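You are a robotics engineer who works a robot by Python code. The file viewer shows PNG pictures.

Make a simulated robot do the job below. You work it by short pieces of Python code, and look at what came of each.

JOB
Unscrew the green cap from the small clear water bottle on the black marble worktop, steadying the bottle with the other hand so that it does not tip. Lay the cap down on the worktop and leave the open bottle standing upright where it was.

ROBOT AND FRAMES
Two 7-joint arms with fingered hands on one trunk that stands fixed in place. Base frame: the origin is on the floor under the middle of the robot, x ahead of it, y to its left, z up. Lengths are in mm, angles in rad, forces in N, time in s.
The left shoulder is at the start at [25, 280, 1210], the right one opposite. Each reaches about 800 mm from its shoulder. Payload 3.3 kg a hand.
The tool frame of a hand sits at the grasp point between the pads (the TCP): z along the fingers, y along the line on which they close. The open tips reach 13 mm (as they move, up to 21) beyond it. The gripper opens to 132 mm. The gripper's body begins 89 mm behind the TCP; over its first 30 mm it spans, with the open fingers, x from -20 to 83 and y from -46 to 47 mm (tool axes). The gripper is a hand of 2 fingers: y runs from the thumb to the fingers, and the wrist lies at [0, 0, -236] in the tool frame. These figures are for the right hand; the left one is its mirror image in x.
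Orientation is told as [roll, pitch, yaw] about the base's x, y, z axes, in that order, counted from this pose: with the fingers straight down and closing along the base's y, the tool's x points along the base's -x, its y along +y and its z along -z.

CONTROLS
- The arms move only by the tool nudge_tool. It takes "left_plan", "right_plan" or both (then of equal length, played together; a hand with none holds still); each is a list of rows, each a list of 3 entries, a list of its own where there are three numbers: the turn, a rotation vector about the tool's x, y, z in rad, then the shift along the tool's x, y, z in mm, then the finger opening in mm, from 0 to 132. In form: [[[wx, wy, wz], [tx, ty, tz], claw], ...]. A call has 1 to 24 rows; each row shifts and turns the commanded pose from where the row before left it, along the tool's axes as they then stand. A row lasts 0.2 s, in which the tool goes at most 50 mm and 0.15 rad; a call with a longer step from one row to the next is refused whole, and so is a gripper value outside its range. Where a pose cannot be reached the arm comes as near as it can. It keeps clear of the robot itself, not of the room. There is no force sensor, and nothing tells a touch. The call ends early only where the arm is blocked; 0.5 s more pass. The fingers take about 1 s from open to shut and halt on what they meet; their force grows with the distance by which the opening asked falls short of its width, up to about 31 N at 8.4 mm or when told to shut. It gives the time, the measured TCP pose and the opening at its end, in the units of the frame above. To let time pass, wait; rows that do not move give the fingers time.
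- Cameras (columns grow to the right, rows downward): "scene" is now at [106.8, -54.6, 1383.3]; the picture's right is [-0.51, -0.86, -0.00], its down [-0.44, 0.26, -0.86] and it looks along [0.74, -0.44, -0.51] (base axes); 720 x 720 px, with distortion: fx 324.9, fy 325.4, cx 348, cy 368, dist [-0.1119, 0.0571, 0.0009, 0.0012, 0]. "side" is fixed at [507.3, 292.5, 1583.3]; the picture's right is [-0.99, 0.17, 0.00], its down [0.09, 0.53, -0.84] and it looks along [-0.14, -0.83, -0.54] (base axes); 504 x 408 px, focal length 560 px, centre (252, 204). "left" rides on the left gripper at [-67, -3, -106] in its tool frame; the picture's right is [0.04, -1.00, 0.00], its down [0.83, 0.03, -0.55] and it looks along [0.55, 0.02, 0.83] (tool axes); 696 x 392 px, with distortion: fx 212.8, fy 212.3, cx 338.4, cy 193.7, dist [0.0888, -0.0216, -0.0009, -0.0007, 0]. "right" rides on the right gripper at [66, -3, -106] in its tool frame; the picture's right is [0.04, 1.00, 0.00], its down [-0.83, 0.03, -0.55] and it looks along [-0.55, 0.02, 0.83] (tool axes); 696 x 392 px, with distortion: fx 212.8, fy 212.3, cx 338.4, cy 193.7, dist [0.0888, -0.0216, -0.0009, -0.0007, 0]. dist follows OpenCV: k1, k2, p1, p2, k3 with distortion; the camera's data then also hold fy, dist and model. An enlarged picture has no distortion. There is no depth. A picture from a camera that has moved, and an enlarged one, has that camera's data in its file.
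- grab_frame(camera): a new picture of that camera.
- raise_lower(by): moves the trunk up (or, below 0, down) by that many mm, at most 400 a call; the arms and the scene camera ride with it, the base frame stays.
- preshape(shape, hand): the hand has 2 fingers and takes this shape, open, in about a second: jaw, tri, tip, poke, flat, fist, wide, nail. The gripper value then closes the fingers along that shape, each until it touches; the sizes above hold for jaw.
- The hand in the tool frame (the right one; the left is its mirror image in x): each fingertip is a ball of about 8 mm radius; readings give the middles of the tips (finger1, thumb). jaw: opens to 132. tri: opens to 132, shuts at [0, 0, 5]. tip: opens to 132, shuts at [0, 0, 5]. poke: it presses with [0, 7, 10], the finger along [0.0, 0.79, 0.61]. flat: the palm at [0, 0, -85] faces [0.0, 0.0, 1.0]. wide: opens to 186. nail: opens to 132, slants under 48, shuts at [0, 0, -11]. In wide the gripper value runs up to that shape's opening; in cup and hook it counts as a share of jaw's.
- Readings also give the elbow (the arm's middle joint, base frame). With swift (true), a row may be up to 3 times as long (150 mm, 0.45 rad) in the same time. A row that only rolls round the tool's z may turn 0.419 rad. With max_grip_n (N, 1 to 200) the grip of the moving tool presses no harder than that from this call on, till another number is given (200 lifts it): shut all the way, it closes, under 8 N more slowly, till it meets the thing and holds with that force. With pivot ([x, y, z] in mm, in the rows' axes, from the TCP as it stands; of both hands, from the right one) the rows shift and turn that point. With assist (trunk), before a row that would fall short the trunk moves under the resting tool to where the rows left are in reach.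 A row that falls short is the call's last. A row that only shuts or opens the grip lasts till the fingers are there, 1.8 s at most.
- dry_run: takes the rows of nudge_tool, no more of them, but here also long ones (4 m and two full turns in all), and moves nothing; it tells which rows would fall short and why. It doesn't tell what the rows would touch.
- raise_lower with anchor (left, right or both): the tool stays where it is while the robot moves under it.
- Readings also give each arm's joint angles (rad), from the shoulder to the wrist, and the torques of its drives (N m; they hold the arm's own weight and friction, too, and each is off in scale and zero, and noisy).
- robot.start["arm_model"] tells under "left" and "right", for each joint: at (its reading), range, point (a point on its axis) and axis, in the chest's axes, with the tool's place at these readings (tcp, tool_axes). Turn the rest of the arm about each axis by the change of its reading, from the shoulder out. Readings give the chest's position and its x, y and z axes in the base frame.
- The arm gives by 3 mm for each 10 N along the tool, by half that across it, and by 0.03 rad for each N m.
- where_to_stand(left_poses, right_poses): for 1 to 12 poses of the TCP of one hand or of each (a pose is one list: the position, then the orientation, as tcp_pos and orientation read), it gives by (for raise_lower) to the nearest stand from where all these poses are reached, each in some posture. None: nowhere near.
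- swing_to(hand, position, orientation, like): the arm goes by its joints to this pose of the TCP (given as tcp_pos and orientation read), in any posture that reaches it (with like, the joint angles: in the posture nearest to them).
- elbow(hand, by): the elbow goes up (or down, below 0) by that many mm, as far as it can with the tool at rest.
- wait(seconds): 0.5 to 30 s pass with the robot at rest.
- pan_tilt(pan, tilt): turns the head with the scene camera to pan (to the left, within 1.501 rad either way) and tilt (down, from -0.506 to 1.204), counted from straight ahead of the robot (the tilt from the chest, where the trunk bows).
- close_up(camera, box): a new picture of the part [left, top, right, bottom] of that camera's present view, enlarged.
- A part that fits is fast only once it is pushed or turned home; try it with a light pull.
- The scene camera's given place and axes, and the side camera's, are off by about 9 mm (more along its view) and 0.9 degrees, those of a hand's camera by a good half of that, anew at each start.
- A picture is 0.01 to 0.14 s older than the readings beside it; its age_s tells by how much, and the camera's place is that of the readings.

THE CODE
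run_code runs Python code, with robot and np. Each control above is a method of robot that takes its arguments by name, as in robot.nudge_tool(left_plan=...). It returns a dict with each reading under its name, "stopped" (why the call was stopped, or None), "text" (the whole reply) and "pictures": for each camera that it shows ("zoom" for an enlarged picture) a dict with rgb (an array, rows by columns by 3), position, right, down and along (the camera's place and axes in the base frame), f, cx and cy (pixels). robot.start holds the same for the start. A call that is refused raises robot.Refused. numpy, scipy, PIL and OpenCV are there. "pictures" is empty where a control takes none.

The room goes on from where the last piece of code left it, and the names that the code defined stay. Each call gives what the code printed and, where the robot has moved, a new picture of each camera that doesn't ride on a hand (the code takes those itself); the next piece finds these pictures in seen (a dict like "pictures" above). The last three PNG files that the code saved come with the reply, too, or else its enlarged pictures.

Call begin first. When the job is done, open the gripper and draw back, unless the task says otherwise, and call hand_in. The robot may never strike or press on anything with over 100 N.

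Request:
begin()

```text
The code runs in /workdir/runs/start0.
clock: 0.0
left_tcp_pos: [281.1, -37.3, 1245.0]
left_orientation: [0.002, 0.002, 0.0]
left_gripper_width: 131.8
left_shape: jaw
left_fingertips: [[0.1, 73.5, 5.1], [0.3, -74.6, 4.7]]
left_joint angles: [2.913, -0.328, -2.182, 1.201, -0.532, 1.524, -1.105]
left_joint torques: [7.32, 8.8, -0.06, -4.55, 0.02, -0.06, -0.02]
left_elbow: [109.5, 164.4, 1467.2]
right_tcp_pos: [302.6, -402.1, 1183.8]
right_orientation: [0.0, 0.0, 0.001]
right_gripper_width: 131.8
right_shape: jaw
right_fingertips: [[-0.5, 73.7, 5.0], [0.1, -74.1, 5.7]]
right_joint angles: [-0.106, 2.559, 0.431, 1.799, -1.428, 0.981, 0.604]
right_joint torques: [6.49, 5.14, 2.79, -3.79, -0.04, 0.0, 0.01]
right_elbow: [80.3, -432.0, 1456.4]
trunk travel left (down, up): [-492.0, 269.0]
chest position: [6.9, -1.9, 1209.9]
chest axes: [[0.9997, 0.0, -0.024], [0.0, 1.0, 0.002], [0.024, -0.002, 0.9997]]
head pan, tilt: [-0.539, 0.538]
at 0 s; pictures: scene, side
```

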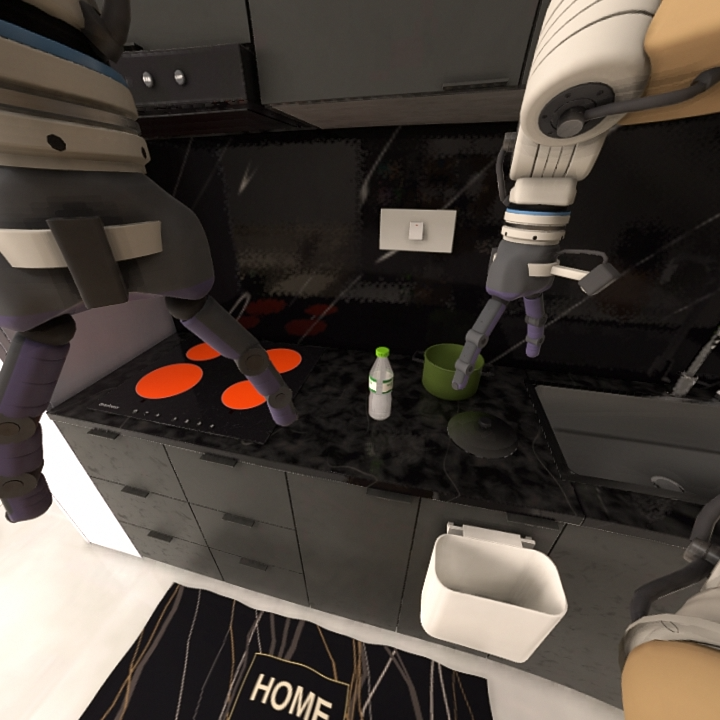

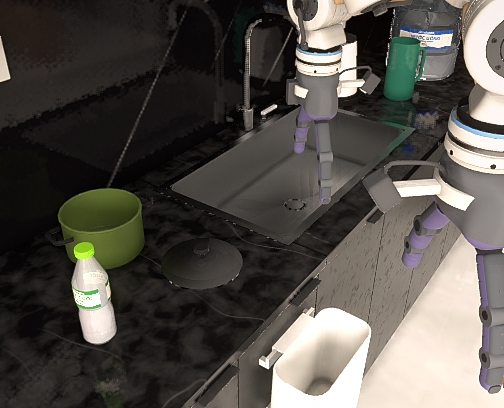

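```python
import json
print({k:(v if k!='pictures' else None) for k,v in robot.start.items() if k not in('text',)})
for k,p in robot.start['pictures'].items():
    print(k,{a:(b if a!='rgb' else b.shape) for a,b in p.items()})
from PIL import Image
z=robot.close_up(camera='scene',box=[320,320,440,440])
z1=z['pictures']['zoom']; Image.fromarray(z1['rgb']).save('z1.png')
print({a:(b if a!='rgb' else b.shape) for a,b in z1.items()})
z=robot.close_up(camera='side',box=[35,230,155,350])
z2=z['pictures']['zoom']; Image.fromarray(z2['rgb']).save('z2.png')
print({a:(b if a!='rgb' else b.shape) for a,b in z2.items()})
```

```text
{'stopped': None, 'clock': 0.0, 'left_tcp_pos': [281.1, -37.3, 1245.0], 'left_orientation': [0.002, 0.002, 0.0], 'left_gripper_width': 131.8, 'left_shape': 'jaw', 'left_fingertips': [[0.1, 73.5, 5.1], [0.3, -74.6, 4.7]], 'left_joint angles': [2.913, -0.328, -2.182, 1.201, -0.532, 1.524, -1.105], 'left_joint torques': [7.32, 8.8, -0.06, -4.55, 0.02, -0.06, -0.02], 'left_elbow': [109.5, 164.4, 1467.2], 'right_tcp_pos': [302.6, -402.1, 1183.8], 'right_orientation': [0.0, 0.0, 0.001], 'right_gripper_width': 131.8, 'right_shape': 'jaw', 'right_fingertips': [[-0.5, 73.7, 5.0], [0.1, -74.1, 5.7]], 'right_joint angles': [-0.106, 2.559, 0.431, 1.799, -1.428, 0.981, 0.604], 'right_joint torques': [6.49, 5.14, 2.79, -3.79, -0.04, 0.0, 0.01], 'right_elbow': [80.3, -432.0, 1456.4], 'trunk travel left (down, up)': [-492.0, 269.0], 'chest position': [6.9, -1.9, 1209.9], 'chest axes': [[0.9997, 0.0, -0.024], [0.0, 1.0, 0.002], [0.024, -0.002, 0.9997]], 'head pan, tilt': [-0.539, 0.538], 'pictures': None, 'arm_model': {'left': {'at': [2.91243, -0.32812, -2.18149, 1.20166, -0.53215, 1.52315, -1.10497], 'range': [[-1.15192, 2.96706], [-0.40143, 2.56563], [-2.56563, 2.56563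], [0.03491, 2.51327], [-1.46608, 1.46608], [-2.00713, 2.00713], [-3.00197, 3.00197]], 'point': [[17.1, 216.6, 0.5], [17.1, 282.7, 0.3], [35.7, 254.7, 81.0], [93.3, 167.4, 258.2], [201.2, 0.6, 281.5], [264.5, -31.1, 279.7], [265.8, -31.3, 224.7]], 'axis': [[0.0, -1.0, 0.002], [-0.9744, 0.0005, 0.2249], [-0.2129, 0.3204, -0.9231], [0.8399, 0.5428, -0.0053], [-0.0184, 0.0186, -0.9997], [0.4485, 0.8937, 0.0084], [-0.0242, 0.0028, 0.9997]], 'slides': [False, False, False, False, False, False, False], 'tcp': [270.2, -31.8, 43.4], 'tool_axes': [[-0.9997, -0.0007, -0.0242], [-0.0006, 1.0, -0.0028], [0.0242, -0.0028, -0.9997]]}, 'right': {'at': [-0.10559, 2.55935, 0.4304, 1.79943, -1.42768, 0.9814, 0.60336], 'range': [[-1.15192, 2.96706], [-0.40143, 2.56563], [-2.56563, 2.56563], [0.03491, 2.51327], [-1.46608, 1.46608], [-2.00713, 2.00713], [-3.00197, 3.00197]], 'point': [[17.1, -211.7, 1.3], [17.1, -277.8, 1.5], [24.6, -325.7, 74.1], [68.4, -427.6, 247.5], [251.8, -348.6, 259.8], [286.2, -397.2, 221.4], [287.6, -397.3, 166.5]], 'axis': [[0.0, -1.0, 0.002], [-0.9947, 0.0003, 0.1031], [0.0861, -0.5483, 0.8318], [-0.3635, 0.7601, 0.5386], [0.2941, -0.455, 0.8405], [0.8231, 0.5676, 0.0193], [0.0256, -0.0032, -0.9997]], 'slides': [False, False, False, False, False, False, False], 'tcp': [292.2, -397.9, -14.8], 'tool_axes': [[-0.9997, -0.0002, -0.0256], [-0.0001, 1.0, -0.0032], [0.0256, -0.0032, -0.9997]]}}}
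scene {'position': array([ 106.8,  -54.6, 1383.3]), 'right': array([-5.132e-01, -8.583e-01, -5.000e-04]), 'down': array([-0.4414,  0.2645, -0.8574]), 'along': array([ 0.736 , -0.4398, -0.5146]), 'f': 324.9, 'cx': 348.0, 'cy': 368.0, 'fy': 325.4, 'dist': array([-0.1119,  0.0571,  0.0009,  0.0012,  0.    ]), 'model': 'radial', 'age_s': 0.096, 'rgb': (720, 720, 3)}
right {'position': array([ 235.2, -404.2, 1290. ]), 'right': array([-0.0406,  0.9992,  0.0016]), 'down': array([0.8327, 0.0329, 0.5528]), 'along': array([ 0.5523,  0.0237, -0.8333]), 'f': 212.8, 'cx': 338.4, 'cy': 193.7, 'fy': 212.3, 'dist': array([ 0.0888, -0.0216, -0.0009, -0.0007,  0.    ]), 'model': 'radial', 'age_s': 0.106, 'rgb': (392, 696, 3)}
left {'position': array([ 347.6,  -39.1, 1350.7]), 'right': array([-0.0404, -0.9992, -0.0026]), 'down': array([-0.8318,  0.0322,  0.5542]), 'along': array([-0.5536,  0.0245, -0.8325]), 'f': 212.8, 'cx': 338.4, 'cy': 193.7, 'fy': 212.3, 'dist': array([ 0.0888, -0.0216, -0.0009, -0.0007,  0.    ]), 'model': 'radial', 'age_s': 0.088, 'rgb': (392, 696, 3)}
side {'position': array([ 507.3,  292.5, 1583.3]), 'right': array([-0.9862,  0.1653,  0.    ]), 'down': array([ 0.0893,  0.5329, -0.8414]), 'along': array([-0.1391, -0.8299, -0.5403]), 'f': 560.5, 'cx': 252.0, 'cy': 204.0, 'age_s': 0.091, 'rgb': (408, 504, 3)}
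{'position': array([ 106.8,  -54.6, 1383.3]), 'right': array([-5.132e-01, -8.583e-01, -5.000e-04]), 'down': array([-0.4414,  0.2645, -0.8574]), 'along': array([ 0.736 , -0.4398, -0.5146]), 'f': 1928.7, 'cx': 167.4, 'cy': 287.9, 'age_s': 0.096, 'rgb': (720, 720, 3)}
{'position': array([ 507.3,  292.5, 1583.3]), 'right': array([-0.9862,  0.1653,  0.    ]), 'down': array([ 0.0893,  0.5329, -0.8414]), 'along': array([-0.1391, -0.8299, -0.5403]), 'f': 1905.7, 'cx': 785.8, 'cy': -88.4, 'age_s': 0.091, 'rgb': (408, 504, 3)}
at 0 s; pictures: z1.png, z2.png
```

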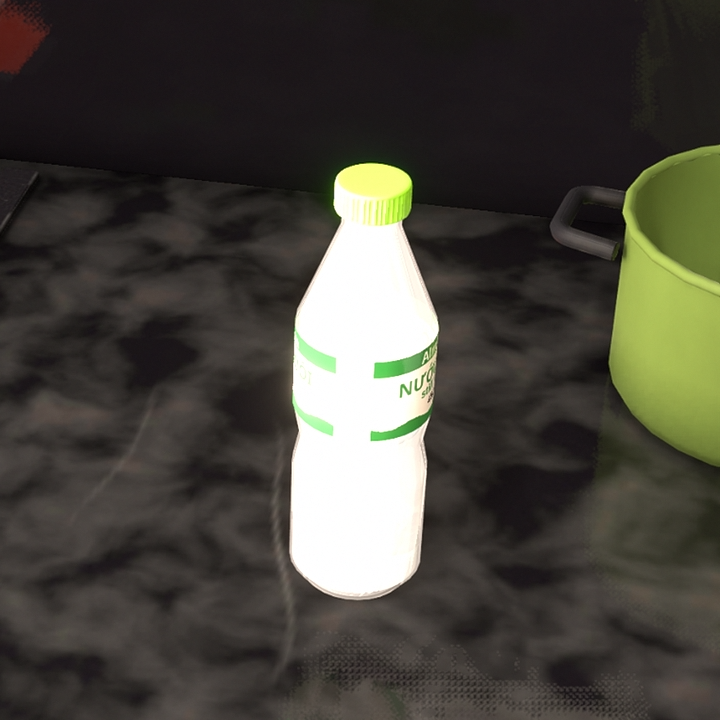

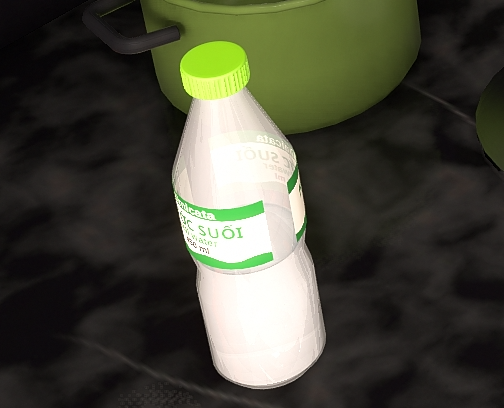

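```python
import cv2
from scipy.spatial.transform import Rotation as Rot
np.set_printoptions(precision=3,suppress=True)
def ray(p,u,v):
    fx=p['f']; fy=p.get('fy',fx)
    if p.get('dist') is not None:
        K=np.array([[fx,0,p['cx']],[0,fy,p['cy']],[0,0,1]])
        x,y=cv2.undistortPointsIter(np.array([[[u,v]]],float),K,np.array(p['dist']),None,None,(3,100,1e-9))[0,0]
    else: x,y=(u-p['cx'])/fx,(v-p['cy'])/fy
    d=x*np.array(p['right'])+y*np.array(p['down'])+np.array(p['along'])
    return np.array(p['position'],float),d/np.linalg.norm(d)
def proj(p,X):
    d=np.array(X,float)-p['position']; c=np.array([d@p['right'],d@p['down'],d@p['along']])
    fx=p['f']; fy=p.get('fy',fx)
    K=np.array([[fx,0,p['cx']],[0,fy,p['cy']],[0,0,1]])
    dist=np.array(p['dist']) if p.get('dist') is not None else np.zeros(5)
    return cv2.projectPoints(c[None],np.zeros(3),np.zeros(3),K,dist)[0][0,0]
def tri(*rs):
    A=sum(np.eye(3)-np.outer(d,d) for o,d in rs); b=sum((np.eye(3)-np.outer(d,d))@o for o,d in rs)
    X=np.linalg.solve(A,b)
    return X,[round(float(np.linalg.norm(np.cross(X-o,d))),1) for o,d in rs]
def onz(r,z):
    o,d=r; return o+d*(z-o[2])/d[2]
print(tri(ray(z1,373,181),ray(z2,214,59)))
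print(tri(ray(z1,355,560),ray(z2,269,352)))
S=robot.start['pictures']
print('lid',tri(ray(S['scene'],485,422),ray(S['side'],201,245)))
print('pot top',tri(ray(S['scene'],454,356),ray(S['side'],100,208)))
print('ltip',tri(ray(S['scene'],285,417),ray(S['side'],411,260)))
print('rtips',tri(ray(S['scene'],459,384),ray(S['side'],325,198)),tri(ray(S['scene'],532,352),ray(S['side'],299,149)))
for k in ['left','right']:
    Image.fromarray(S[k]['rgb']).save(k+'.png')
```

```text
(array([ 658.752, -482.839, 1020.229]), [2.6, 2.6])
(array([ 661.824, -487.597,  818.96 ]), [1.3, 1.3])
lid (array([ 455.792, -661.325,  865.371]), [4.6, 4.6])
pot top (array([ 662.223, -753.143,  925.256]), [1.8, 1.8])
ltip (array([ 281.149, -108.144, 1238.619]), [1.5, 1.5])
rtips (array([ 304.216, -321.54 , 1180.149]), [2.0, 2.0]) (array([ 305.263, -467.97 , 1180.803]), [1.4, 1.4])
at 0 s; pictures: left.png, right.png
```

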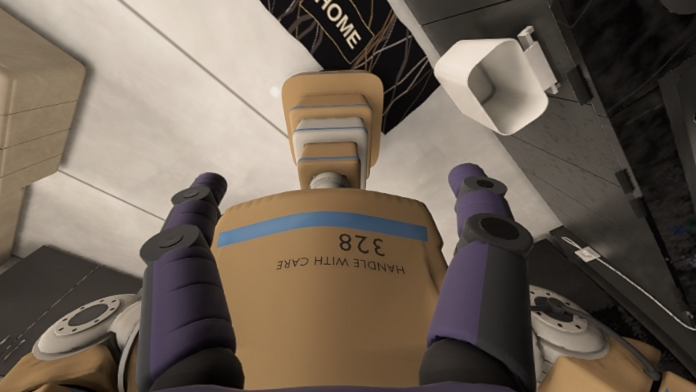

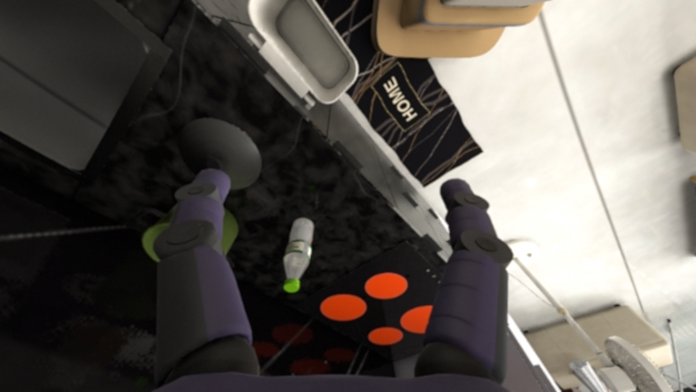

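```python
sc=S['scene']
for n,uv in dict(frontL=(50,412),frontM=(300,467),frontR=(582,516),backL=(175,335),backM=(400,350),hobFR=(268,443),hobBR=(322,348),lid=(484,434),potb=(451,385),sinkFL=(565,475),sinkBL=(530,378)).items():
    print(n,onz(ray(sc,*uv),820))
R0=np.diag([-1.,1,-1])
def ori2R(o): return Rot.from_euler('xyz',o).as_matrix()@R0
def R2ori(R): return Rot.from_matrix(R@R0.T).as_euler('xyz')
def mkR(z,y):
    z=np.array(z,float); z/=np.linalg.norm(z); y=np.array(y,float); y-=z*(y@z); y/=np.linalg.norm(y)
    return np.column_stack([np.cross(y,z),y,z])
def pose(p,R): return [float(a) for a in list(p)+list(R2ori(R))]
B=np.array([660,-485.])
for yaw in [0,-0.8,0.8,-1.5,1.5]:
    r=robot.where_to_stand(right_poses=[[660,-485,1012,0,0,yaw]])
    print(yaw,r['text'])
for a in [-30,-45,-60,-75]:
  for pit in [0,20]:
    z=[np.cos(np.radians(a))*np.cos(np.radians(pit)),np.sin(np.radians(a))*np.cos(np.radians(pit)),-np.sin(np.radians(pit))]
    y=np.cross([0,0,1],z)
    for s in [1,-1]:
        r=robot.where_to_stand(left_poses=[pose([660,-485,900],mkR(z,s*y))])
        print(a,pit,s,r['text'])
```

```text
frontL [1145.184  329.343  820.   ]
frontM [ 596.61  -220.939  820.   ]
frontR [ 189.77  -641.299  820.   ]
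backL [1519.906  -48.758  820.   ]
backM [ 924.62  -768.801  820.   ]
hobFR [ 706.811 -183.872  820.   ]
hobBR [1087.935 -527.034  820.   ]
lid [ 452.939 -666.333  820.   ]
potb [ 658.516 -759.489  820.   ]
sinkFL [ 264.053 -714.418  820.   ]
sinkBL [  549.87  -1017.998   820.   ]
0 by: None
-0.8 by: None
0.8 by: None
-1.5 by: None
1.5 by: None
code3:21: UserWarning: Gimbal lock detected. Setting third angle to zero since it is not possible to uniquely determine all angles.
  r=robot.where_to_stand(left_poses=[pose([660,-485,900],mkR(z,s*y))])
-30 0 1 by: None
-30 0 -1 by: None
-30 20 1 by: None
-30 20 -1 by: None
-45 0 1 by: None
-45 0 -1 by: None
-45 20 1 by: None
-45 20 -1 by: None
-60 0 1 by: None
-60 0 -1 by: None
-60 20 1 by: None
-60 20 -1 by: None
-75 0 1 by: None
-75 0 -1 by: None
-75 20 1 by: None
-75 20 -1 by: None
at 0 s; pictures: scene, side
```

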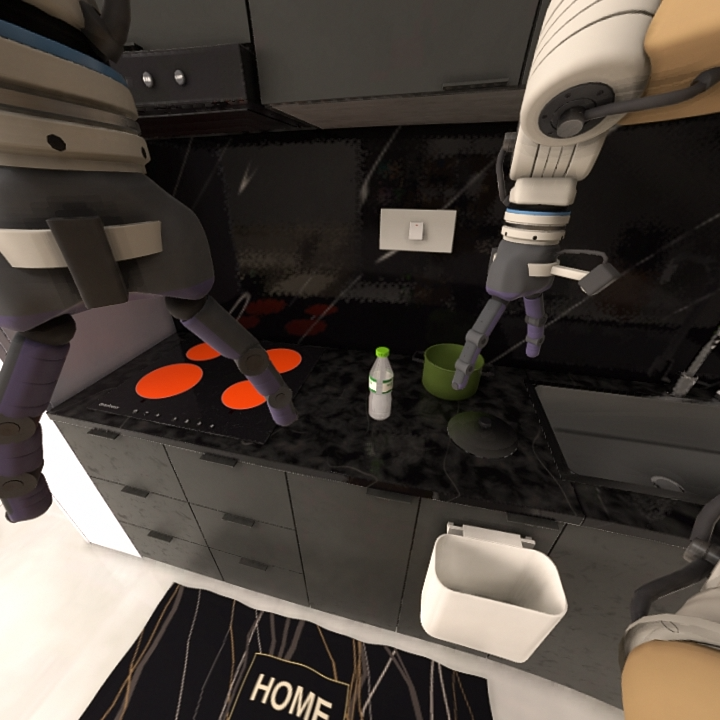

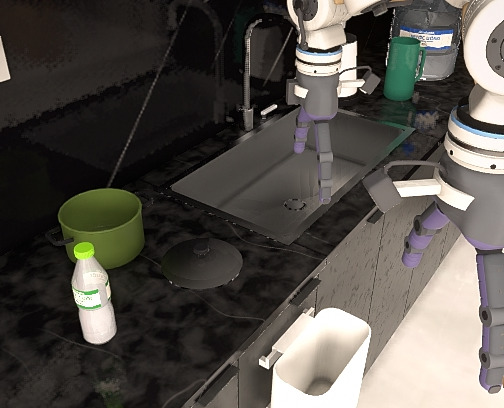

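```python
import warnings; warnings.filterwarnings('ignore')
import time
t=time.time()
def wts(l=None,r=None):
    kw={}
    if l: kw['left_poses']=l
    if r: kw['right_poses']=r
    return robot.where_to_stand(**kw)
def hR(az,pit,s=1):
    a=np.radians(az);p=np.radians(pit)
    z=[np.cos(a)*np.cos(p),np.sin(a)*np.cos(p),-np.sin(p)]
    y=np.array([-np.sin(a),np.cos(a),0])
    return mkR(z,s*y)
r=wts(r=[pose([660,-485,900],hR(-18,15))]); print(r)
for az in [-40,-20,0,20]:
  for pit in [2,20,40]:
    print(az,pit,[wts(r=[pose([660,-485,900],hR(az,pit,s))])['text'] for s in (1,-1)])
for x in [700,800,900,1000]:
    print(x,[wts(l=[pose([x,280,z],hR(0,5))])['text'] for z in (700,850,1000,1200)])
print(time.time()-t)
```

```text
{'stopped': None, 'text': 'by: -200.0', 'by': -200.0, 'pictures': {}}
-40 2 ['by: -200.0', 'by: -200.0']
-40 20 ['by: -200.0', 'by: -200.0']
-40 40 ['by: -200.0', 'by: -200.0']
-20 2 ['by: -200.0', 'by: -200.0']
-20 20 ['by: -200.0', 'by: -200.0']
-20 40 ['by: -200.0', 'by: -200.0']
0 2 ['by: -200.0', 'by: -200.0']
0 20 ['by: -200.0', 'by: -200.0']
0 40 ['by: -200.0', 'by: -200.0']
20 2 ['by: -400.0', 'by: -400.0']
20 20 ['by: -300.0', 'by: -300.0']
20 40 ['by: -200.0', 'by: -200.0']
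700 ['by: -300.0', 'by: -200.0', 'by: -100.0', 'by: 0.0']
800 ['by: -400.0', 'by: -400.0', 'by: -300.0', 'by: None']
900 ['by: None', 'by: None', 'by: None', 'by: None']
1000 ['by: None', 'by: None', 'by: None', 'by: None']
5.9038403034210205
at 0 s; pictures: scene, side
```

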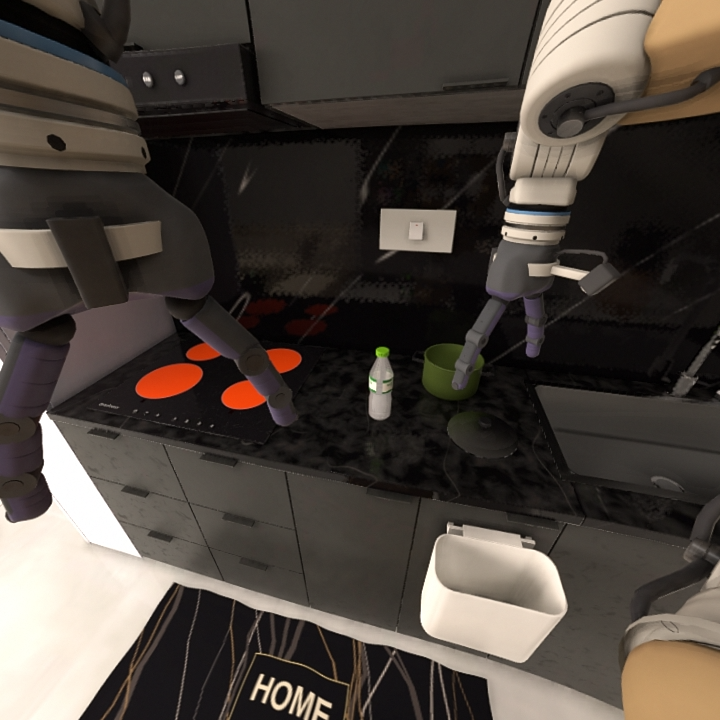

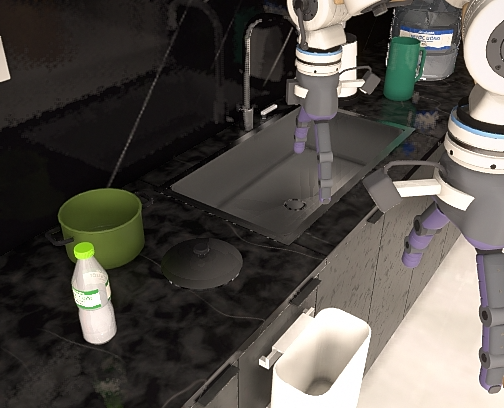

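```python
def show(r,keys=('clock','left_tcp_pos','left_orientation','left_gripper_width','right_tcp_pos','right_orientation','right_gripper_width','chest position','stopped')):
    print({k:r.get(k) for k in keys})
chest=[(0,robot.start['chest position'],robot.start['chest axes'])]
for i in range(2):
    r=robot.raise_lower(by=-100); print(r['text'])
    chest.append((-100*(i+1),r['chest position'],r['chest axes']))
last=r
```

```text
clock: 1.8
left_tcp_pos: [281.1, -37.3, 1145.4]
left_orientation: [0.002, 0.002, 0.0]
left_gripper_width: 131.8
left_shape: jaw
left_fingertips: [[0.1, 73.5, 5.1], [0.3, -74.6, 4.7]]
left_joint angles: [2.964, -0.291, -2.215, 1.265, -0.239, 1.503, -0.85]
left_joint torques: [6.47, 7.89, 0.12, -4.65, -0.04, -0.11, 0.0]
left_elbow: [112.2, 175.4, 1370.7]
right_tcp_pos: [301.4, -402.5, 1086.3]
right_orientation: [0.002, 0.002, 0.001]
right_gripper_width: 131.8
right_shape: jaw
right_fingertips: [[-0.5, 73.7, 5.0], [0.1, -74.1, 5.7]]
right_joint angles: [-0.042, 2.553, 0.414, 1.834, -1.412, 0.986, 0.621]
right_joint torques: [5.81, 5.09, 2.86, -3.51, 0.08, -0.04, 0.03]
right_elbow: [81.7, -432.9, 1358.0]
trunk travel left (down, up): [-392.0, 369.0]
chest position: [14.0, -2.6, 1111.6]
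chest axes: [[0.9984, 0.0001, -0.0569], [0.0, 1.0, 0.0018], [0.0569, -0.0018, 0.9984]]
head pan, tilt: [-0.539, 0.538]
clock: 3.6
left_tcp_pos: [291.8, -36.9, 1033.9]
left_orientation: [0.002, 0.052, 0.003]
left_gripper_width: 131.8
left_shape: jaw
left_fingertips: [[0.1, 73.5, 5.1], [0.3, -74.6, 4.7]]
left_joint angles: [2.964, -0.351, -2.126, 1.176, -0.775, 1.532, -1.292]
left_joint torques: [6.78, 8.83, 0.26, -4.6, 0.01, -0.07, 0.01]
left_elbow: [131.0, 158.5, 1255.2]
right_tcp_pos: [301.3, -401.9, 986.3]
right_orientation: [0.002, 0.0, 0.001]
right_gripper_width: 131.8
right_shape: jaw
right_fingertips: [[-0.5, 73.7, 5.0], [0.1, -74.1, 5.7]]
right_joint angles: [0.075, 2.56, 0.377, 1.883, -1.384, 1.007, 0.641]
right_joint torques: [4.98, 4.91, 2.79, -3.54, 0.05, -0.1, 0.06]
right_elbow: [79.0, -431.7, 1257.8]
trunk travel left (down, up): [-292.0, 469.0]
chest position: [26.1, -2.3, 1010.4]
chest axes: [[0.9934, 0.0002, -0.1148], [0.0, 1.0, 0.002], [0.1148, -0.0019, 0.9934]]
head pan, tilt: [-0.539, 0.538]
the left hand was carried 11.0 mm aside
at 4 s; pictures: scene, side
```

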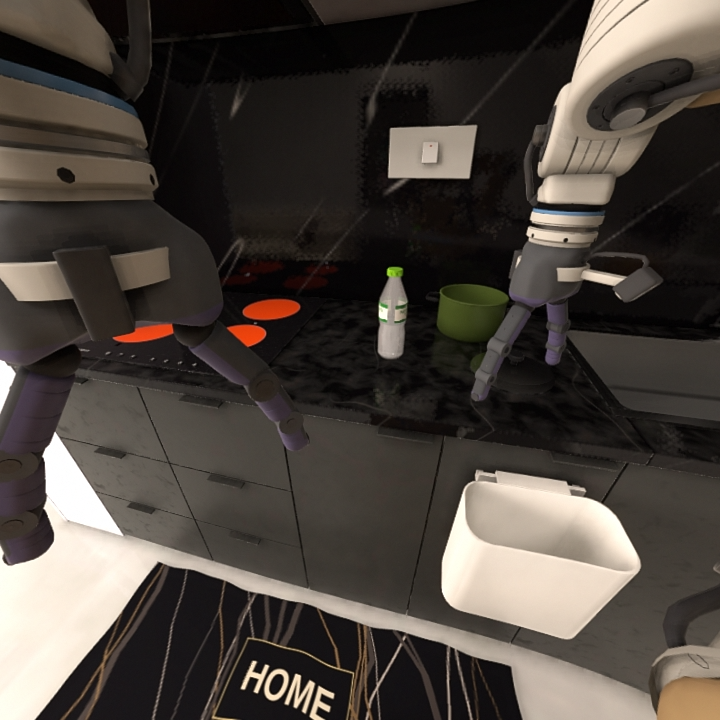

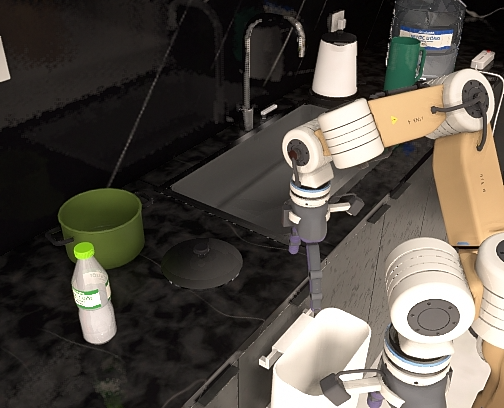

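```python
from scipy.optimize import least_squares
AM=robot.start['arm_model']
def fk(h,q,st=None,pts=False):
    st=st or last
    m=AM[h]; R=np.eye(3); t=np.zeros(3); P=[]
    for i in range(7):
        a=np.array(m['axis'][i]); a=a/np.linalg.norm(a); p=np.array(m['point'][i])
        P.append(R@p+t)
        Ri=Rot.from_rotvec(a*(q[i]-m['at'][i])).as_matrix()
        t=R@(p-Ri@p)+t; R=R@Ri
    C=np.array(st['chest axes']).T; c=np.array(st['chest position'])
    pos=C@(R@np.array(m['tcp'])+t)+c; Rt=C@R@np.array(m['tool_axes']).T
    if pts: return pos,Rt,[C@p+c for p in P]
    return pos,Rt
for h in ['left','right']:
    p,R,P=fk(h,last[h+'_joint angles'],pts=True); print(h,p,R2ori(R),last[h+'_tcp_pos'],P[3],last[h+'_elbow'])
def ik(h,p,R,q0,st=None,w=0.5):
    rg=np.array(AM[h]['range']); q0=np.clip(q0,rg[:,0]+1e-3,rg[:,1]-1e-3)
    def f(q):
        pp,RR=fk(h,q,st)
        return np.r_[pp-p,300*Rot.from_matrix(RR@R.T).as_rotvec(),w*(q-q0)]
    s=least_squares(f,q0,bounds=(rg[:,0],rg[:,1]),max_nfev=60)
    return s.x,np.linalg.norm(s.fun[:6])
def margin(h,q):
    rg=np.array(AM[h]['range']); return np.minimum(q-rg[:,0],rg[:,1]-q)
rng=np.random.default_rng(0)
def allik(h,p,R,n=12,st=None):
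    rg=np.array(AM[h]['range']); out=[]
    for i in range(n):
        q,e=ik(h,np.array(p,float),R,rng.uniform(rg[:,0],rg[:,1]),st)
        if e<2: out.append(q)
    out.sort(key=lambda q:-margin(h,q).min())
    for q in out: print(q,'m %.2f'%margin(h,q).min(),'elbow',fk(h,q,st,True)[2][3].round())
    return out
t=time.time()
print('grasp'); a=allik('right',[660,-485,915],hR(-18,5,-1))
print('pre'); a=allik('right',[560,-452,930],hR(-18,5,-1))
print('hold'); a=allik('right',[430,-30,850],hR(50,5,-1))
print('left'); a=allik('left',[430,-30,950],R0)
print(time.time()-t)
```

```text
left [ 289.641  -34.148 1034.971] [-0.     0.049  0.001] [291.8, -36.9, 1033.9] [ 133.425  157.703 1259.101] [131.0, 158.5, 1255.2]
right [ 298.858 -400.03   987.771] [-0.    -0.002 -0.   ] [301.3, -401.9, 986.3] [  78.951 -431.363 1257.218] [79.0, -431.7, 1257.8]
grasp
[ 0.679  0.657 -0.231  1.654  0.091 -0.789  2.193] m 0.81 elbow [ 192. -453.  826.]
[ 0.763  0.834 -0.484  1.653  0.127 -0.803  2.436] m 0.57 elbow [ 188. -487.  861.]
[ 0.902 -0.204  0.747  1.653 -0.116 -0.798  1.012] m 0.20 elbow [ 263. -240.  821.]
[ 1.117  1.057 -1.089  1.652  0.171 -0.834  2.838] m 0.16 elbow [ 190. -521.  932.]
[ 2.069 -0.231  2.41   1.653 -0.127 -0.933 -0.701] m 0.16 elbow [ 318. -232. 1098.]
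[-1.009  2.207  0.609  1.652  0.175 -0.902 -2.669] m 0.14 elbow [ 221. -505. 1069.]
[ 1.796  1.077 -2.021  1.652  0.187 -0.873 -2.997] m 0.01 elbow [ 204. -524. 1015.]
[ 2.163 -0.116  2.566  1.654 -0.093 -0.945 -0.931] m 0.00 elbow [ 312. -261. 1123.]
[ 1.789  1.078 -2.011  1.652  0.187 -0.873 -3.002] m 0.00 elbow [ 204. -524. 1014.]
[ 1.789  1.078 -2.011  1.652  0.187 -0.873 -3.002] m 0.00 elbow [ 204. -524. 1014.]
pre
[ 0.379  0.669 -0.073  2.158  0.201 -1.05   2.078] m 0.36 elbow [ 131. -459.  795.]
[ 0.566 -0.134  0.52   2.158 -0.164 -1.047  1.375] m 0.27 elbow [ 192. -255.  759.]
[ 0.668 -0.292  0.678  2.157 -0.242 -1.055  1.215] m 0.11 elbow [ 212. -213.  780.]
[ 0.688 -0.317  0.707  2.157 -0.255 -1.057  1.188] m 0.08 elbow [ 215. -207.  784.]
[ 1.854  1.292 -2.122  2.151  0.508 -1.127  2.931] m 0.07 elbow [ 148. -553. 1012.]
[-0.716  2.084  0.271  2.151  0.538 -1.164 -3.002] m 0.00 elbow [ 172. -530. 1090.]
[ 2.237 -0.352  2.566  2.153 -0.443 -1.211 -0.461] m 0.00 elbow [ 293. -194. 1136.]
[ 0.765 -0.401  0.816  2.156 -0.299 -1.064  1.091] m 0.00 elbow [ 226. -185.  802.]
hold
[ 0.213 -0.035 -0.001  2.278 -1.123 -0.575  2.263] m 0.24 elbow [ 100. -270.  723.]
[ 0.226  0.117 -0.141  2.284 -0.931 -0.558  2.286] m 0.23 elbow [ 104. -310.  725.]
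[ 0.26   0.262 -0.284  2.288 -0.743 -0.544  2.31 ] m 0.22 elbow [ 112. -348.  733.]
[ 1.014  0.809 -1.51   2.295  0.32  -0.526  2.461] m 0.22 elbow [ 218. -471.  873.]
[ 0.952  0.804 -1.427  2.295  0.266 -0.525  2.453] m 0.22 elbow [ 211. -470.  864.]
[ 0.52   0.643 -0.81   2.296 -0.184 -0.523  2.388] m 0.22 elbow [ 158. -438.  792.]
left
7.403602123260498
at 4 s; pictures: none, as the robot has not moved
```

```python
sc2=seen['scene']; sd=seen['side']
for a,b in [((445,535),(465,482)),((548,555),(600,505)),((566,610),(640,568)),((423,590),(444,546))]:
    print('bin',tri(ray(sc,*a),ray(sc2,*b)))
print(tri(ray(sc,382,351),ray(sc2,395,270),ray(sd,84,248.5)))
for p in [[350,30,950],[380,0,950],[380,30,900],[330,0,1000],[400,50,1000]]:
    print(p); a=allik('left',p,R0,n=8)
```

```text
bin (array([ 361.356, -456.117,  687.069]), [8.3, 8.3])
bin (array([ 199.614, -610.969,  695.443]), [1.4, 1.4])
bin (array([ 122.284, -527.981,  713.459]), [0.7, 0.7])
bin (array([ 307.53 , -353.736,  643.197]), [5.1, 5.1])
(array([ 659.345, -481.557, 1016.964]), [2.0, 2.1, 4.0])
[350, 30, 950]
[ 2.843 -0.17  -2.263  1.557 -0.524  1.14  -1.182] m 0.12 elbow [ 173.  210. 1262.]
[ 2.962 -0.276 -2.566  1.583  0.155  1.16  -0.799] m 0.00 elbow [ 145.  186. 1267.]
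[ 2.542 -0.14  -1.789  1.338 -1.466  0.904 -1.713] m 0.00 elbow [ 234.  212. 1221.]
[380, 0, 950]
[380, 30, 900]
[ 2.631 -0.178 -2.189  1.491 -0.788  0.985 -1.367] m 0.22 elbow [ 221.  206. 1229.]
[330, 0, 1000]
[ 2.85  -0.267 -2.09   1.289 -0.996  1.304 -1.493] m 0.12 elbow [ 164.  180. 1256.]
[ 2.862 -0.261 -2.107  1.308 -0.929  1.31  -1.442] m 0.11 elbow [ 162.  182. 1258.]
[400, 50, 1000]
at 4 s; pictures: none, as the robot has not moved
```

```python
def bestik(h,p,R,q0,st=None,skip7=True):
    rg=np.array(AM[h]['range']); q0=np.clip(q0,rg[:,0]+1e-3,rg[:,1]-1e-3)
    def f(q):
        pp,RR=fk(h,q,st); m=margin(h,q)
        return np.r_[pp-p,300*Rot.from_matrix(RR@R.T).as_rotvec(),3*np.maximum(0,0.7-m)**2]
    s=least_squares(f,q0,bounds=(rg[:,0],rg[:,1]),max_nfev=80)
    return s.x,np.linalg.norm(s.fun[:6])
t=time.time()
for p in [[350,30,850],[350,30,800],[380,60,800],[330,0,800],[330,0,750],[400,50,850]]:
    for q0 in ([2.6,-0.17,-2.2,1.5,-0.7,1,-1.3],[1.0,1.0,-1.5,1.5,0,1,0],[0,2,0,1.5,0,1,0]):
        q,e=bestik('left',np.array(p,float),R0,np.array(q0))
        print(p,q,'e %.1f m %.2f'%(e,margin('left',q)[:6].min()),fk('left',q,None,True)[2][3].round())
    for az in (30,45,60):
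        q,e=bestik('right',np.array(p,float)-[0,0,100],hR(az,5,-1),np.array([0.3,0.3,-0.3,2,-0.5,-0.5,2.3]))
        print('   R',az,q,'e %.1f m %.2f'%(e,margin('right',q)[:6].min()),fk('right',q,None,True)[2][3].round())
print(time.time()-t)
```

```text
[350, 30, 850] [ 2.457 -0.1   -1.974  1.665 -0.996  0.72  -1.321] e 0.0 m 0.30 [ 256.  225. 1202.]
[350, 30, 850] [ 2.457 -0.1   -1.974  1.665 -0.996  0.72  -1.321] e 0.0 m 0.30 [ 256.  225. 1202.]
[350, 30, 850] [-0.976  2.566  1.549  2.192 -1.205  0.396 -1.384] e 130.9 m 0.00 [ 274.  415. 1129.]
   R 30 [-0.061  0.148 -1.172  2.105  0.688 -0.285  1.281] e 0.0 m 0.41 [   4. -297.  720.]
   R 45 [-0.091  0.254 -0.815  2.17   0.062 -0.364  1.576] e 0.0 m 0.34 [   4. -333.  724.]
   R 60 [-0.04   0.182 -0.402  2.11  -0.656 -0.289  1.853] e 0.0 m 0.40 [  25. -322.  720.]
[350, 30, 800] [ 2.323 -0.11  -1.984  1.702 -0.999  0.568 -1.297] e 0.0 m 0.29 [ 280.  223. 1171.]
[350, 30, 800] [ 2.323 -0.11  -1.984  1.702 -0.999  0.568 -1.297] e 0.0 m 0.29 [ 280.  223. 1171.]
[350, 30, 800] [-1.145  2.566  1.554  2.195 -1.233  0.245 -1.436] e 131.2 m 0.00 [ 290.  415. 1089.]
   R 30 [-0.097  0.158 -1.104  1.929  0.594 -0.125  1.404] e 0.0 m 0.56 [  -5. -301.  722.]
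   R 45 [-0.108  0.258 -0.805  1.995  0.05  -0.175  1.581] e 0.0 m 0.52 [  -0. -335.  725.]
   R 60 [-0.035  0.244 -0.5    1.937 -0.522 -0.12   1.751] e 0.0 m 0.58 [  26. -337.  723.]
[380, 60, 800] [ 2.314 -0.043 -2.056  1.665 -0.999  0.581 -1.42 ] e 0.0 m 0.36 [ 285.  243. 1170.]
[380, 60, 800] [ 2.314 -0.043 -2.056  1.665 -0.999  0.581 -1.42 ] e 0.0 m 0.36 [ 285.  243. 1170.]
[380, 60, 800] [-1.152  2.566  1.542  2.105 -1.287  0.243 -1.542] e 114.5 m 0.00 [ 291.  415. 1087.]
   R 30 [ 0.114  0.1   -1.253  1.785  0.741 -0.198  1.513] e 0.0 m 0.50 [  52. -282.  717.]
   R 45 [ 0.076  0.217 -0.946  1.873  0.167 -0.206  1.648] e 0.0 m 0.62 [  49. -320.  720.]
   R 60 [ 0.17   0.274 -0.736  1.821 -0.316 -0.115  1.834] e 0.0 m 0.68 [  81. -341.  726.]
[330, 0, 800] [ 2.319 -0.193 -1.925  1.67  -1.017  0.572 -1.229] e 0.0 m 0.21 [ 275.  198. 1168.]
[330, 0, 800] [ 2.319 -0.193 -1.925  1.67  -1.017  0.572 -1.229] e 0.0 m 0.21 [ 275.  198. 1168.]
[330, 0, 800] [-1.142  2.566  1.558  2.249 -1.177  0.24  -1.369] e 150.9 m 0.00 [ 290.  415. 1090.]
   R 30 [-0.251  0.215 -0.978  2.032  0.467 -0.078  1.369] e 0.0 m 0.48 [ -45. -319.  733.]
   R 45 [-0.299  0.225 -0.569  2.079 -0.176 -0.137  1.536] e 0.0 m 0.43 [ -50. -330.  737.]
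   R 60 [-0.17   0.21  -0.297  2.011 -0.71  -0.098  1.725] e 0.0 m 0.50 [ -11. -333.  727.]
[330, 0, 750] [ 2.165 -0.212 -1.944  1.666 -1.048  0.424 -1.24 ] e 0.0 m 0.19 [ 295.  193. 1129.]
[330, 0, 750] [ 2.165 -0.212 -1.944  1.666 -1.048  0.424 -1.24 ] e 0.0 m 0.19 [ 295.  193. 1129.]
[330, 0, 750] [-1.152  2.566  1.403  2.255 -1.068  0.14  -1.41 ] e 154.6 m 0.00 [ 292.  416. 1083.]
   R 30 [-0.204  0.221 -0.996  1.824  0.49   0.073  1.487] e 0.0 m 0.62 [ -32. -321.  730.]
   R 45 [-0.224  0.283 -0.68   1.877 -0.057  0.043  1.561] e 0.0 m 0.64 [ -30. -344.  733.]
   R 60 [-0.096  0.335 -0.511  1.817 -0.478  0.088  1.683] e 0.0 m 0.70 [  10. -363.  731.]
[400, 50, 850] [ 2.416 -0.106 -2.09   1.486 -1.023  0.774 -1.526] e 0.0 m 0.30 [ 266.  225. 1191.]
[400, 50, 850] [ 2.417 -0.106 -2.09   1.486 -1.023  0.774 -1.526] e 0.0 m 0.30 [ 266.  225. 1191.]
[400, 50, 850] [-1.024  2.566  1.539  2.053 -1.273  0.355 -1.555] e 126.7 m 0.00 [ 279.  415. 1118.]
   R 30 [ 0.206  0.12  -1.26   1.953  0.782 -0.388  1.455] e 0.0 m 0.52 [  79. -288.  719.]
   R 45 [ 0.138  0.228 -0.887  2.019  0.104 -0.389  1.704] e 0.0 m 0.49 [  68. -324.  721.]
   R 60 [ 0.211  0.244 -0.598  1.942 -0.477 -0.255  1.944] e 0.0 m 0.57 [  95. -335.  727.]
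6.388256788253784
at 4 s; pictures: none, as the robot has not moved
```

```python
def cur(h,st=None):
    st=st or last
    return np.array(st[h+'_tcp_pos'],float),ori2R(st[h+'_orientation'])
def upd(r):
    global last
    if 'left_tcp_pos' in r: last=r
    return r
def brief(h,r=None):
    r=r or last
    print(h,'t',r['clock'],'pos',r[h+'_tcp_pos'],'ori',r[h+'_orientation'],'w',r[h+'_gripper_width'],'q',r[h+'_joint angles'],'elb',r[h+'_elbow'],'stop',r['stopped'])
def rows_to(p0,Rr0,p1,R1,claw,step=25,astep=0.12,n=None):
    rv=Rot.from_matrix(Rr0.T@R1).as_rotvec()
    n=n or max(1,int(np.ceil(max(np.linalg.norm(p1-p0)/step,np.linalg.norm(rv)/astep))))
    rows=[];R=Rr0.copy(); d=(np.array(p1,float)-p0)/n
    for i in range(n):
        rows.append([(rv/n).tolist(),(R.T@d).tolist(),float(claw)])
        R=R@Rot.from_rotvec(rv/n).as_matrix()
    return rows
def play(h,rows,**kw):
    for i in range(0,len(rows),24):
        r=upd(robot.nudge_tool(**{h+'_plan':rows[i:i+24]},**kw))
        if r['stopped']: print('STOPPED',r['text']); break
    return r
def goto(h,p,R,claw,step=25,astep=0.12,**kw):
    p0,Rr0=cur(h); R=Rr0 if R is None else R
    r=play(h,rows_to(p0,Rr0,np.array(p,float),R,claw,step,astep),**kw); brief(h); return r
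def dry(h,p,R,claw):
    p0,Rr0=cur(h)
    rows=rows_to(p0,Rr0,np.array(p,float),R,claw,50,0.15)
    if len(rows)>24: rows=rows_to(p0,Rr0,np.array(p,float),R,claw,n=24)
    print(robot.dry_run(**{h+'_plan':rows})['text'])
def grab(c,name=None):
    p=robot.grab_frame(camera=c)['pictures'][c]
    Image.fromarray(p['rgb']).save((name or c)+'.png'); return p
def zoom(c,box,name='zoom'):
    p=robot.close_up(camera=c,box=[int(b) for b in box])['pictures']['zoom']
    Image.fromarray(p['rgb']).save(name+'.png'); return p
qR,e=bestik('right',np.array([480,-400,1000.]),hR(-20,5,-1),np.array([0.5,0.7,-0.3,2.1,0.2,-1,2.1])); print(qR,e)
q0=np.array(last['right_joint angles'])
for s in np.linspace(0,1,9):
    p,R,P=fk('right',q0+(qR-q0)*s,pts=True); print(p.round(),R[:,2],P[3].round(),P[5].round())
dry('left',[360,130,1000],R0,132)
```

```text
[ 0.596  0.881 -0.222  2.513 -0.003 -1.577  2.456] 8.325331390894767
[ 299. -400.  988.] [ 0.002 -0.    -1.   ] [  79. -431. 1257.] [ 298. -400. 1224.]
[ 352. -437.  958.] [ 0.253  0.005 -0.967] [  65. -481. 1221.] [ 292. -439. 1186.]
[ 412. -446.  942.] [ 0.519  0.055 -0.853] [  56. -522. 1174.] [ 289. -459. 1143.]
[ 466. -435.  948.] [ 0.753  0.11  -0.649] [  54. -551. 1119.] [ 288. -462. 1101.]
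[ 506. -419.  973.] [ 0.915  0.121 -0.385] [  61. -568. 1060.] [ 289. -448. 1064.]
[ 524. -410. 1007.] [ 0.99   0.052 -0.128] [  75. -571. 1001.] [ 290. -422. 1037.]
[ 522. -410. 1031.] [ 0.995 -0.092  0.037] [  97. -560.  944.] [ 287. -389. 1022.]
[ 508. -413. 1029.] [ 0.966 -0.253  0.051] [ 125. -536.  895.] [ 280. -353. 1017.]
[ 488. -401. 1000.] [ 0.935 -0.344 -0.09 ] [ 156. -501.  854.] [ 267. -320. 1022.]
every row is in reach
left fingertips at the last pose, as now bent (base frame): [[360.0, 205.0, 994.0], [360.0, 56.0, 994.0]]
at 4 s; pictures: scene, side
```

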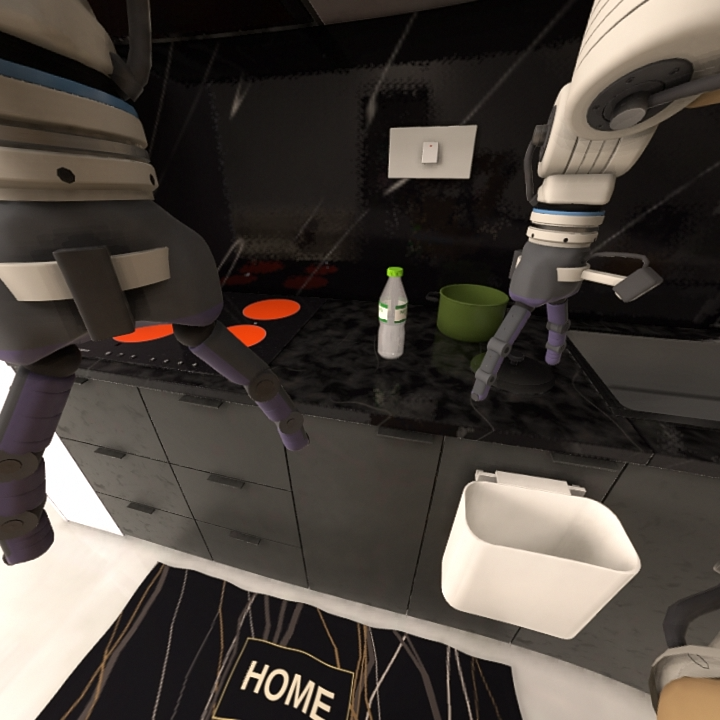

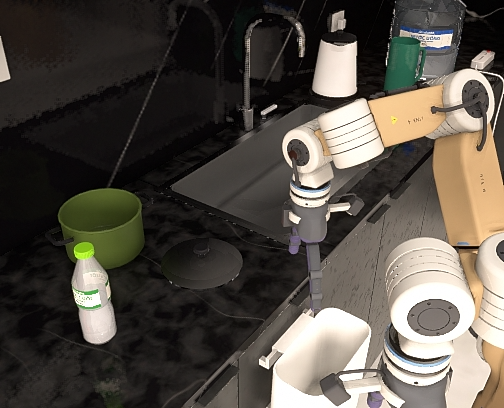

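```python
goto('left',[360,130,1000],R0,70)
pt=np.array([545,-300,985.]); Rt=hR(-5,8,-1)
qR,e=bestik('right',pt,Rt,np.array([0.5,0.7,-0.3,2.1,0.2,-1,2.1])); print(qR,e)
q0=np.array(last['right_joint angles'])
for s in np.linspace(0,1,9):
    p,R,P=fk('right',q0+(qR-q0)*s,pts=True); print(p.round(),R[:,2],P[3].round(),P[5].round(), np.linalg.norm(p[:2]-B).round())
```

```text
left t 6.1 pos [360.7, 130.7, 999.1] ori [-0.001, 0.002, 0.003] w 69.3 q [2.868, 0.068, -2.213, 1.574, -1.082, 1.178, -1.737] elb [169.5, 275.7, 1272.8] stop None
[ 0.785  0.645 -0.572  2.35   0.531 -1.446  1.892] 0.012121193222935154
[ 299. -399.  987.] [ 0.001 -0.002 -1.   ] [  80. -430. 1257.] [ 299. -399. 1224.] 371.0
[ 361. -432.  958.] [ 0.285  0.074 -0.956] [  61. -487. 1214.] [ 294. -450. 1183.] 303.0
[ 429. -433.  945.] [ 0.572  0.183 -0.799] [  51. -531. 1158.] [ 294. -477. 1134.] 236.0
[ 490. -416.  960.] [ 0.805  0.266 -0.531] [  54. -559. 1093.] [ 300. -479. 1085.] 184.0
[ 532. -398.  994.] [ 0.942  0.259 -0.214] [  69. -570. 1025.] [ 309. -459. 1044.] 155.0
[ 552. -389. 1028.] [0.988 0.144 0.047] [  95. -562.  960.] [ 319. -423. 1017.] 144.0
[ 558. -383. 1041.] [ 0.988 -0.027  0.151] [ 131. -537.  904.] [ 324. -377. 1005.] 145.0
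[ 556. -361. 1023.] [ 0.988 -0.141  0.069] [ 172. -496.  862.] [ 322. -327. 1006.] 162.0
[ 545. -300.  985.] [ 0.987 -0.086 -0.139] [ 213. -441.  835.] [ 312. -280. 1018.] 218.0
at 6 s; pictures: scene, side
```

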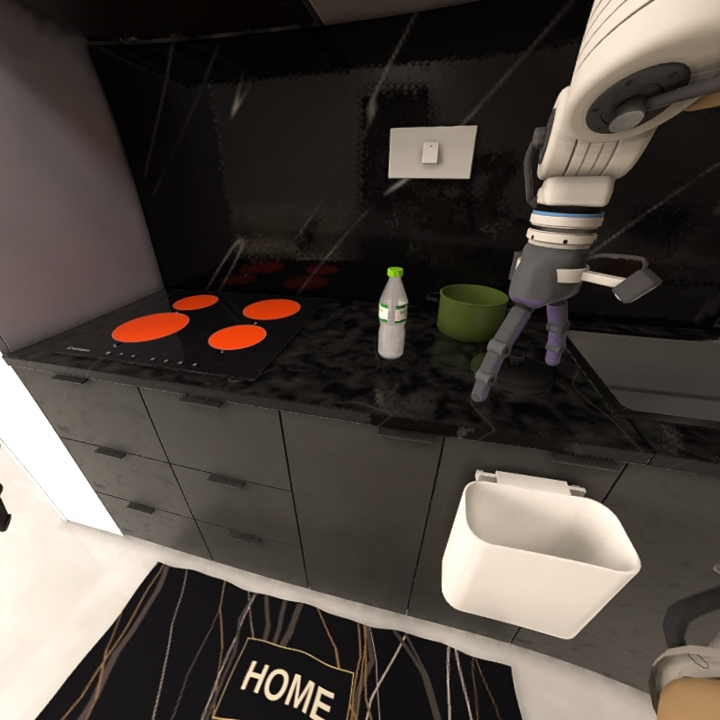

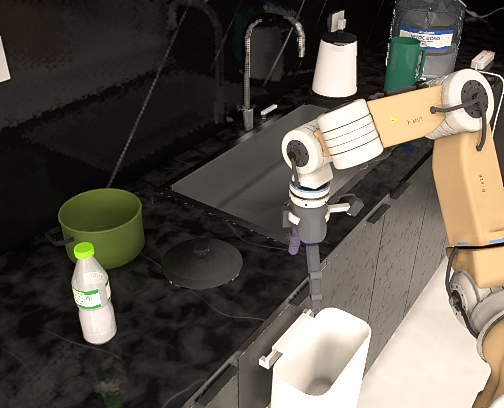

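```python
upd(robot.nudge_tool(right_plan=[[[0,0,0],[0,0,0],60]]))
pt=np.array([490,-170,960.]); Rt=hR(18,10,-1)
qR,e=bestik('right',pt,Rt,np.array([0.5,0.7,-0.3,2.1,0.2,-1,2.1])); print(qR,e)
q0=np.array(last['right_joint angles']); md=1e9
for s in np.linspace(0,1,9):
    p,R,P=fk('right',q0+(qR-q0)*s,pts=True); print(p.round(),R[:,2],P[3].round(),P[5].round(), np.linalg.norm(p[:2]-B).round()); md=min(md,np.linalg.norm(p[:2]-B))
if md>170 and e<1:
    r=upd(robot.swing_to(hand='right',position=pt.tolist(),orientation=R2ori(Rt).tolist(),like=qR.tolist())); brief('right'); print(cur('right')[1],Rt)
    pr=grab('right')
```

```text
[ 2.248  0.74  -2.566  2.513  0.759 -1.192  3.002] 11.638593660618762
[ 297. -399.  989.] [ 0.001  0.    -1.   ] [  78. -430. 1258.] [ 297. -399. 1225.] 373.0
[ 327. -469.  954.] [ 0.281  0.077 -0.957] [  23. -489. 1212.] [ 261. -487. 1180.] 333.0
[ 374. -482.  910.] [ 0.535  0.192 -0.823] [  -1. -534. 1145.] [ 247. -527. 1104.] 286.0
[ 435. -438.  887.] [ 0.729  0.315 -0.608] [   9. -562. 1074.] [ 263. -512. 1030.] 230.0
[ 488. -357.  898.] [ 0.836  0.413 -0.362] [  52. -571. 1020.] [ 291. -455.  983.] 214.0
[ 514. -267.  929.] [ 0.868  0.469 -0.161] [ 113. -562.  995.] [ 309. -378.  967.] 262.0
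[ 513. -192.  955.] [ 0.873  0.484 -0.061] [ 176. -539. 1006.] [ 306. -307.  970.] 328.0
[ 500. -153.  961.] [ 0.893  0.445 -0.072] [ 225. -505. 1047.] [ 289. -258.  978.] 369.0
[ 492. -169.  954.] [ 0.943  0.302 -0.143] [ 247. -463. 1110.] [ 269. -240.  987.] 358.0
at 9 s; pictures: scene, side
```

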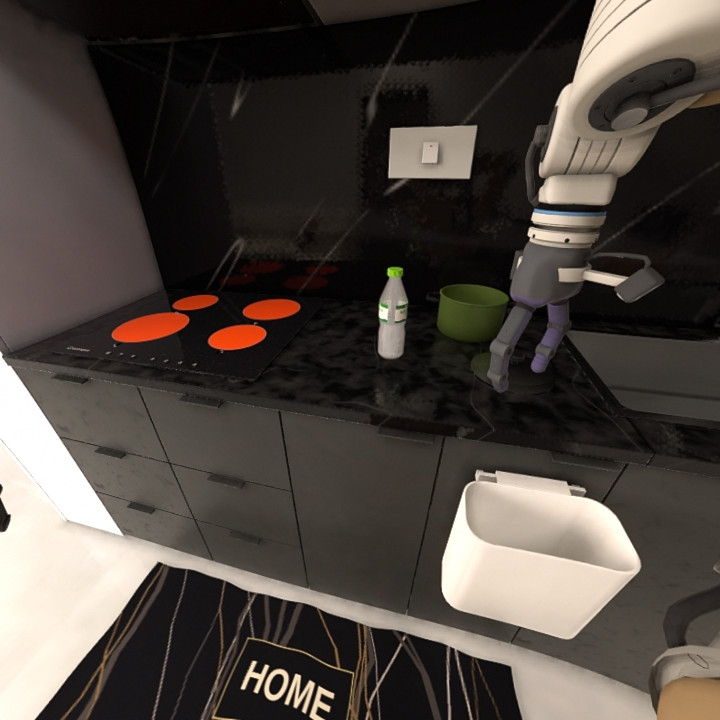

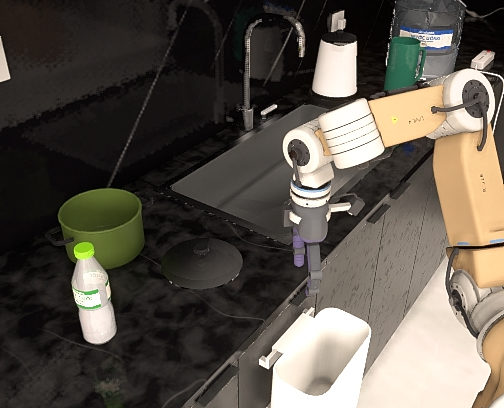

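```python
for pt,Rt in [([540,-190,960.],hR(12,8,-1)),([540,-150,960.],hR(18,8,-1)),([545,-240,960.],hR(5,8,-1))]:
    pt=np.array(pt)
    qR,e=bestik('right',pt,Rt,np.array([0.7,0.6,-0.5,2.2,0.3,-1.2,2.0])); 
    q0=np.array(last['right_joint angles'])
    path=np.array([fk('right',q0+(qR-q0)*s)[0] for s in np.linspace(0,1,15)])
    md=np.linalg.norm(path[:,:2]-B,axis=1).min(); print(qR,e,md,path[:,2].min())
    if md>160 and e<1 and path[:,2].min()>900 and margin('right',qR).min()>0.1:
        r=upd(robot.swing_to(hand='right',position=pt.tolist(),orientation=R2ori(Rt).tolist(),like=qR.tolist())); brief('right'); print(cur('right')[1],Rt)
        pr=grab('right'); break
```

```text
[ 0.757  0.09   0.073  2.32  -1.453 -1.246  3.002] 1.493094922628361 204.09239885004283 834.9174647999382
[ 0.753  0.113 -0.038  2.282 -1.28  -1.192  2.9  ] 0.32848667583326774 210.0850963184394 831.7395080180958
[ 0.622 -0.107 -0.276  2.341  0.986 -1.334  0.671] 0.11839164263193251 138.25256268875145 948.8323418982859
at 9 s; pictures: none, as the robot has not moved
```

```python
for pt,Rt in [([540,-190,960.],hR(12,8,-1)),([540,-150,960.],hR(18,8,-1)),([545,-240,960.],hR(5,8,-1))]:
    pt=np.array(pt)
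    qR,e=ik('right',pt,Rt,np.array([0.8,0.65,-0.8,2.2,0.5,-1.2,2.0]),w=3); 
    q0=np.array(last['right_joint angles'])
    path=np.array([fk('right',q0+(qR-q0)*s)[0] for s in np.linspace(0,1,15)])
    md=np.linalg.norm(path[:,:2]-B,axis=1).min(); print(qR,e,md,path[:,2].min())
    if md>155 and e<1 and path[:,2].min()>900 and margin('right',qR).min()>0.1:
        r=upd(robot.swing_to(hand='right',position=pt.tolist(),orientation=R2ori(Rt).tolist(),like=qR.tolist())); brief('right'); print(cur('right')[1],Rt)
        pr=grab('right'); break
```

```text
[ 0.762  0.35  -0.173  2.325 -1.096 -1.222  3.002] 3.319955499330348 194.8808295287138 844.5186717945298
[ 0.827  0.409 -0.332  2.29  -0.968 -1.156  3.002] 1.8073476191930848 198.33591900631106 841.8953559351291
[ 0.536 -0.079 -0.149  2.348  0.367 -1.332  1.216] 1.4710460074520142 168.39095680859322 928.4976134296834
at 9 s; pictures: none, as the robot has not moved
```

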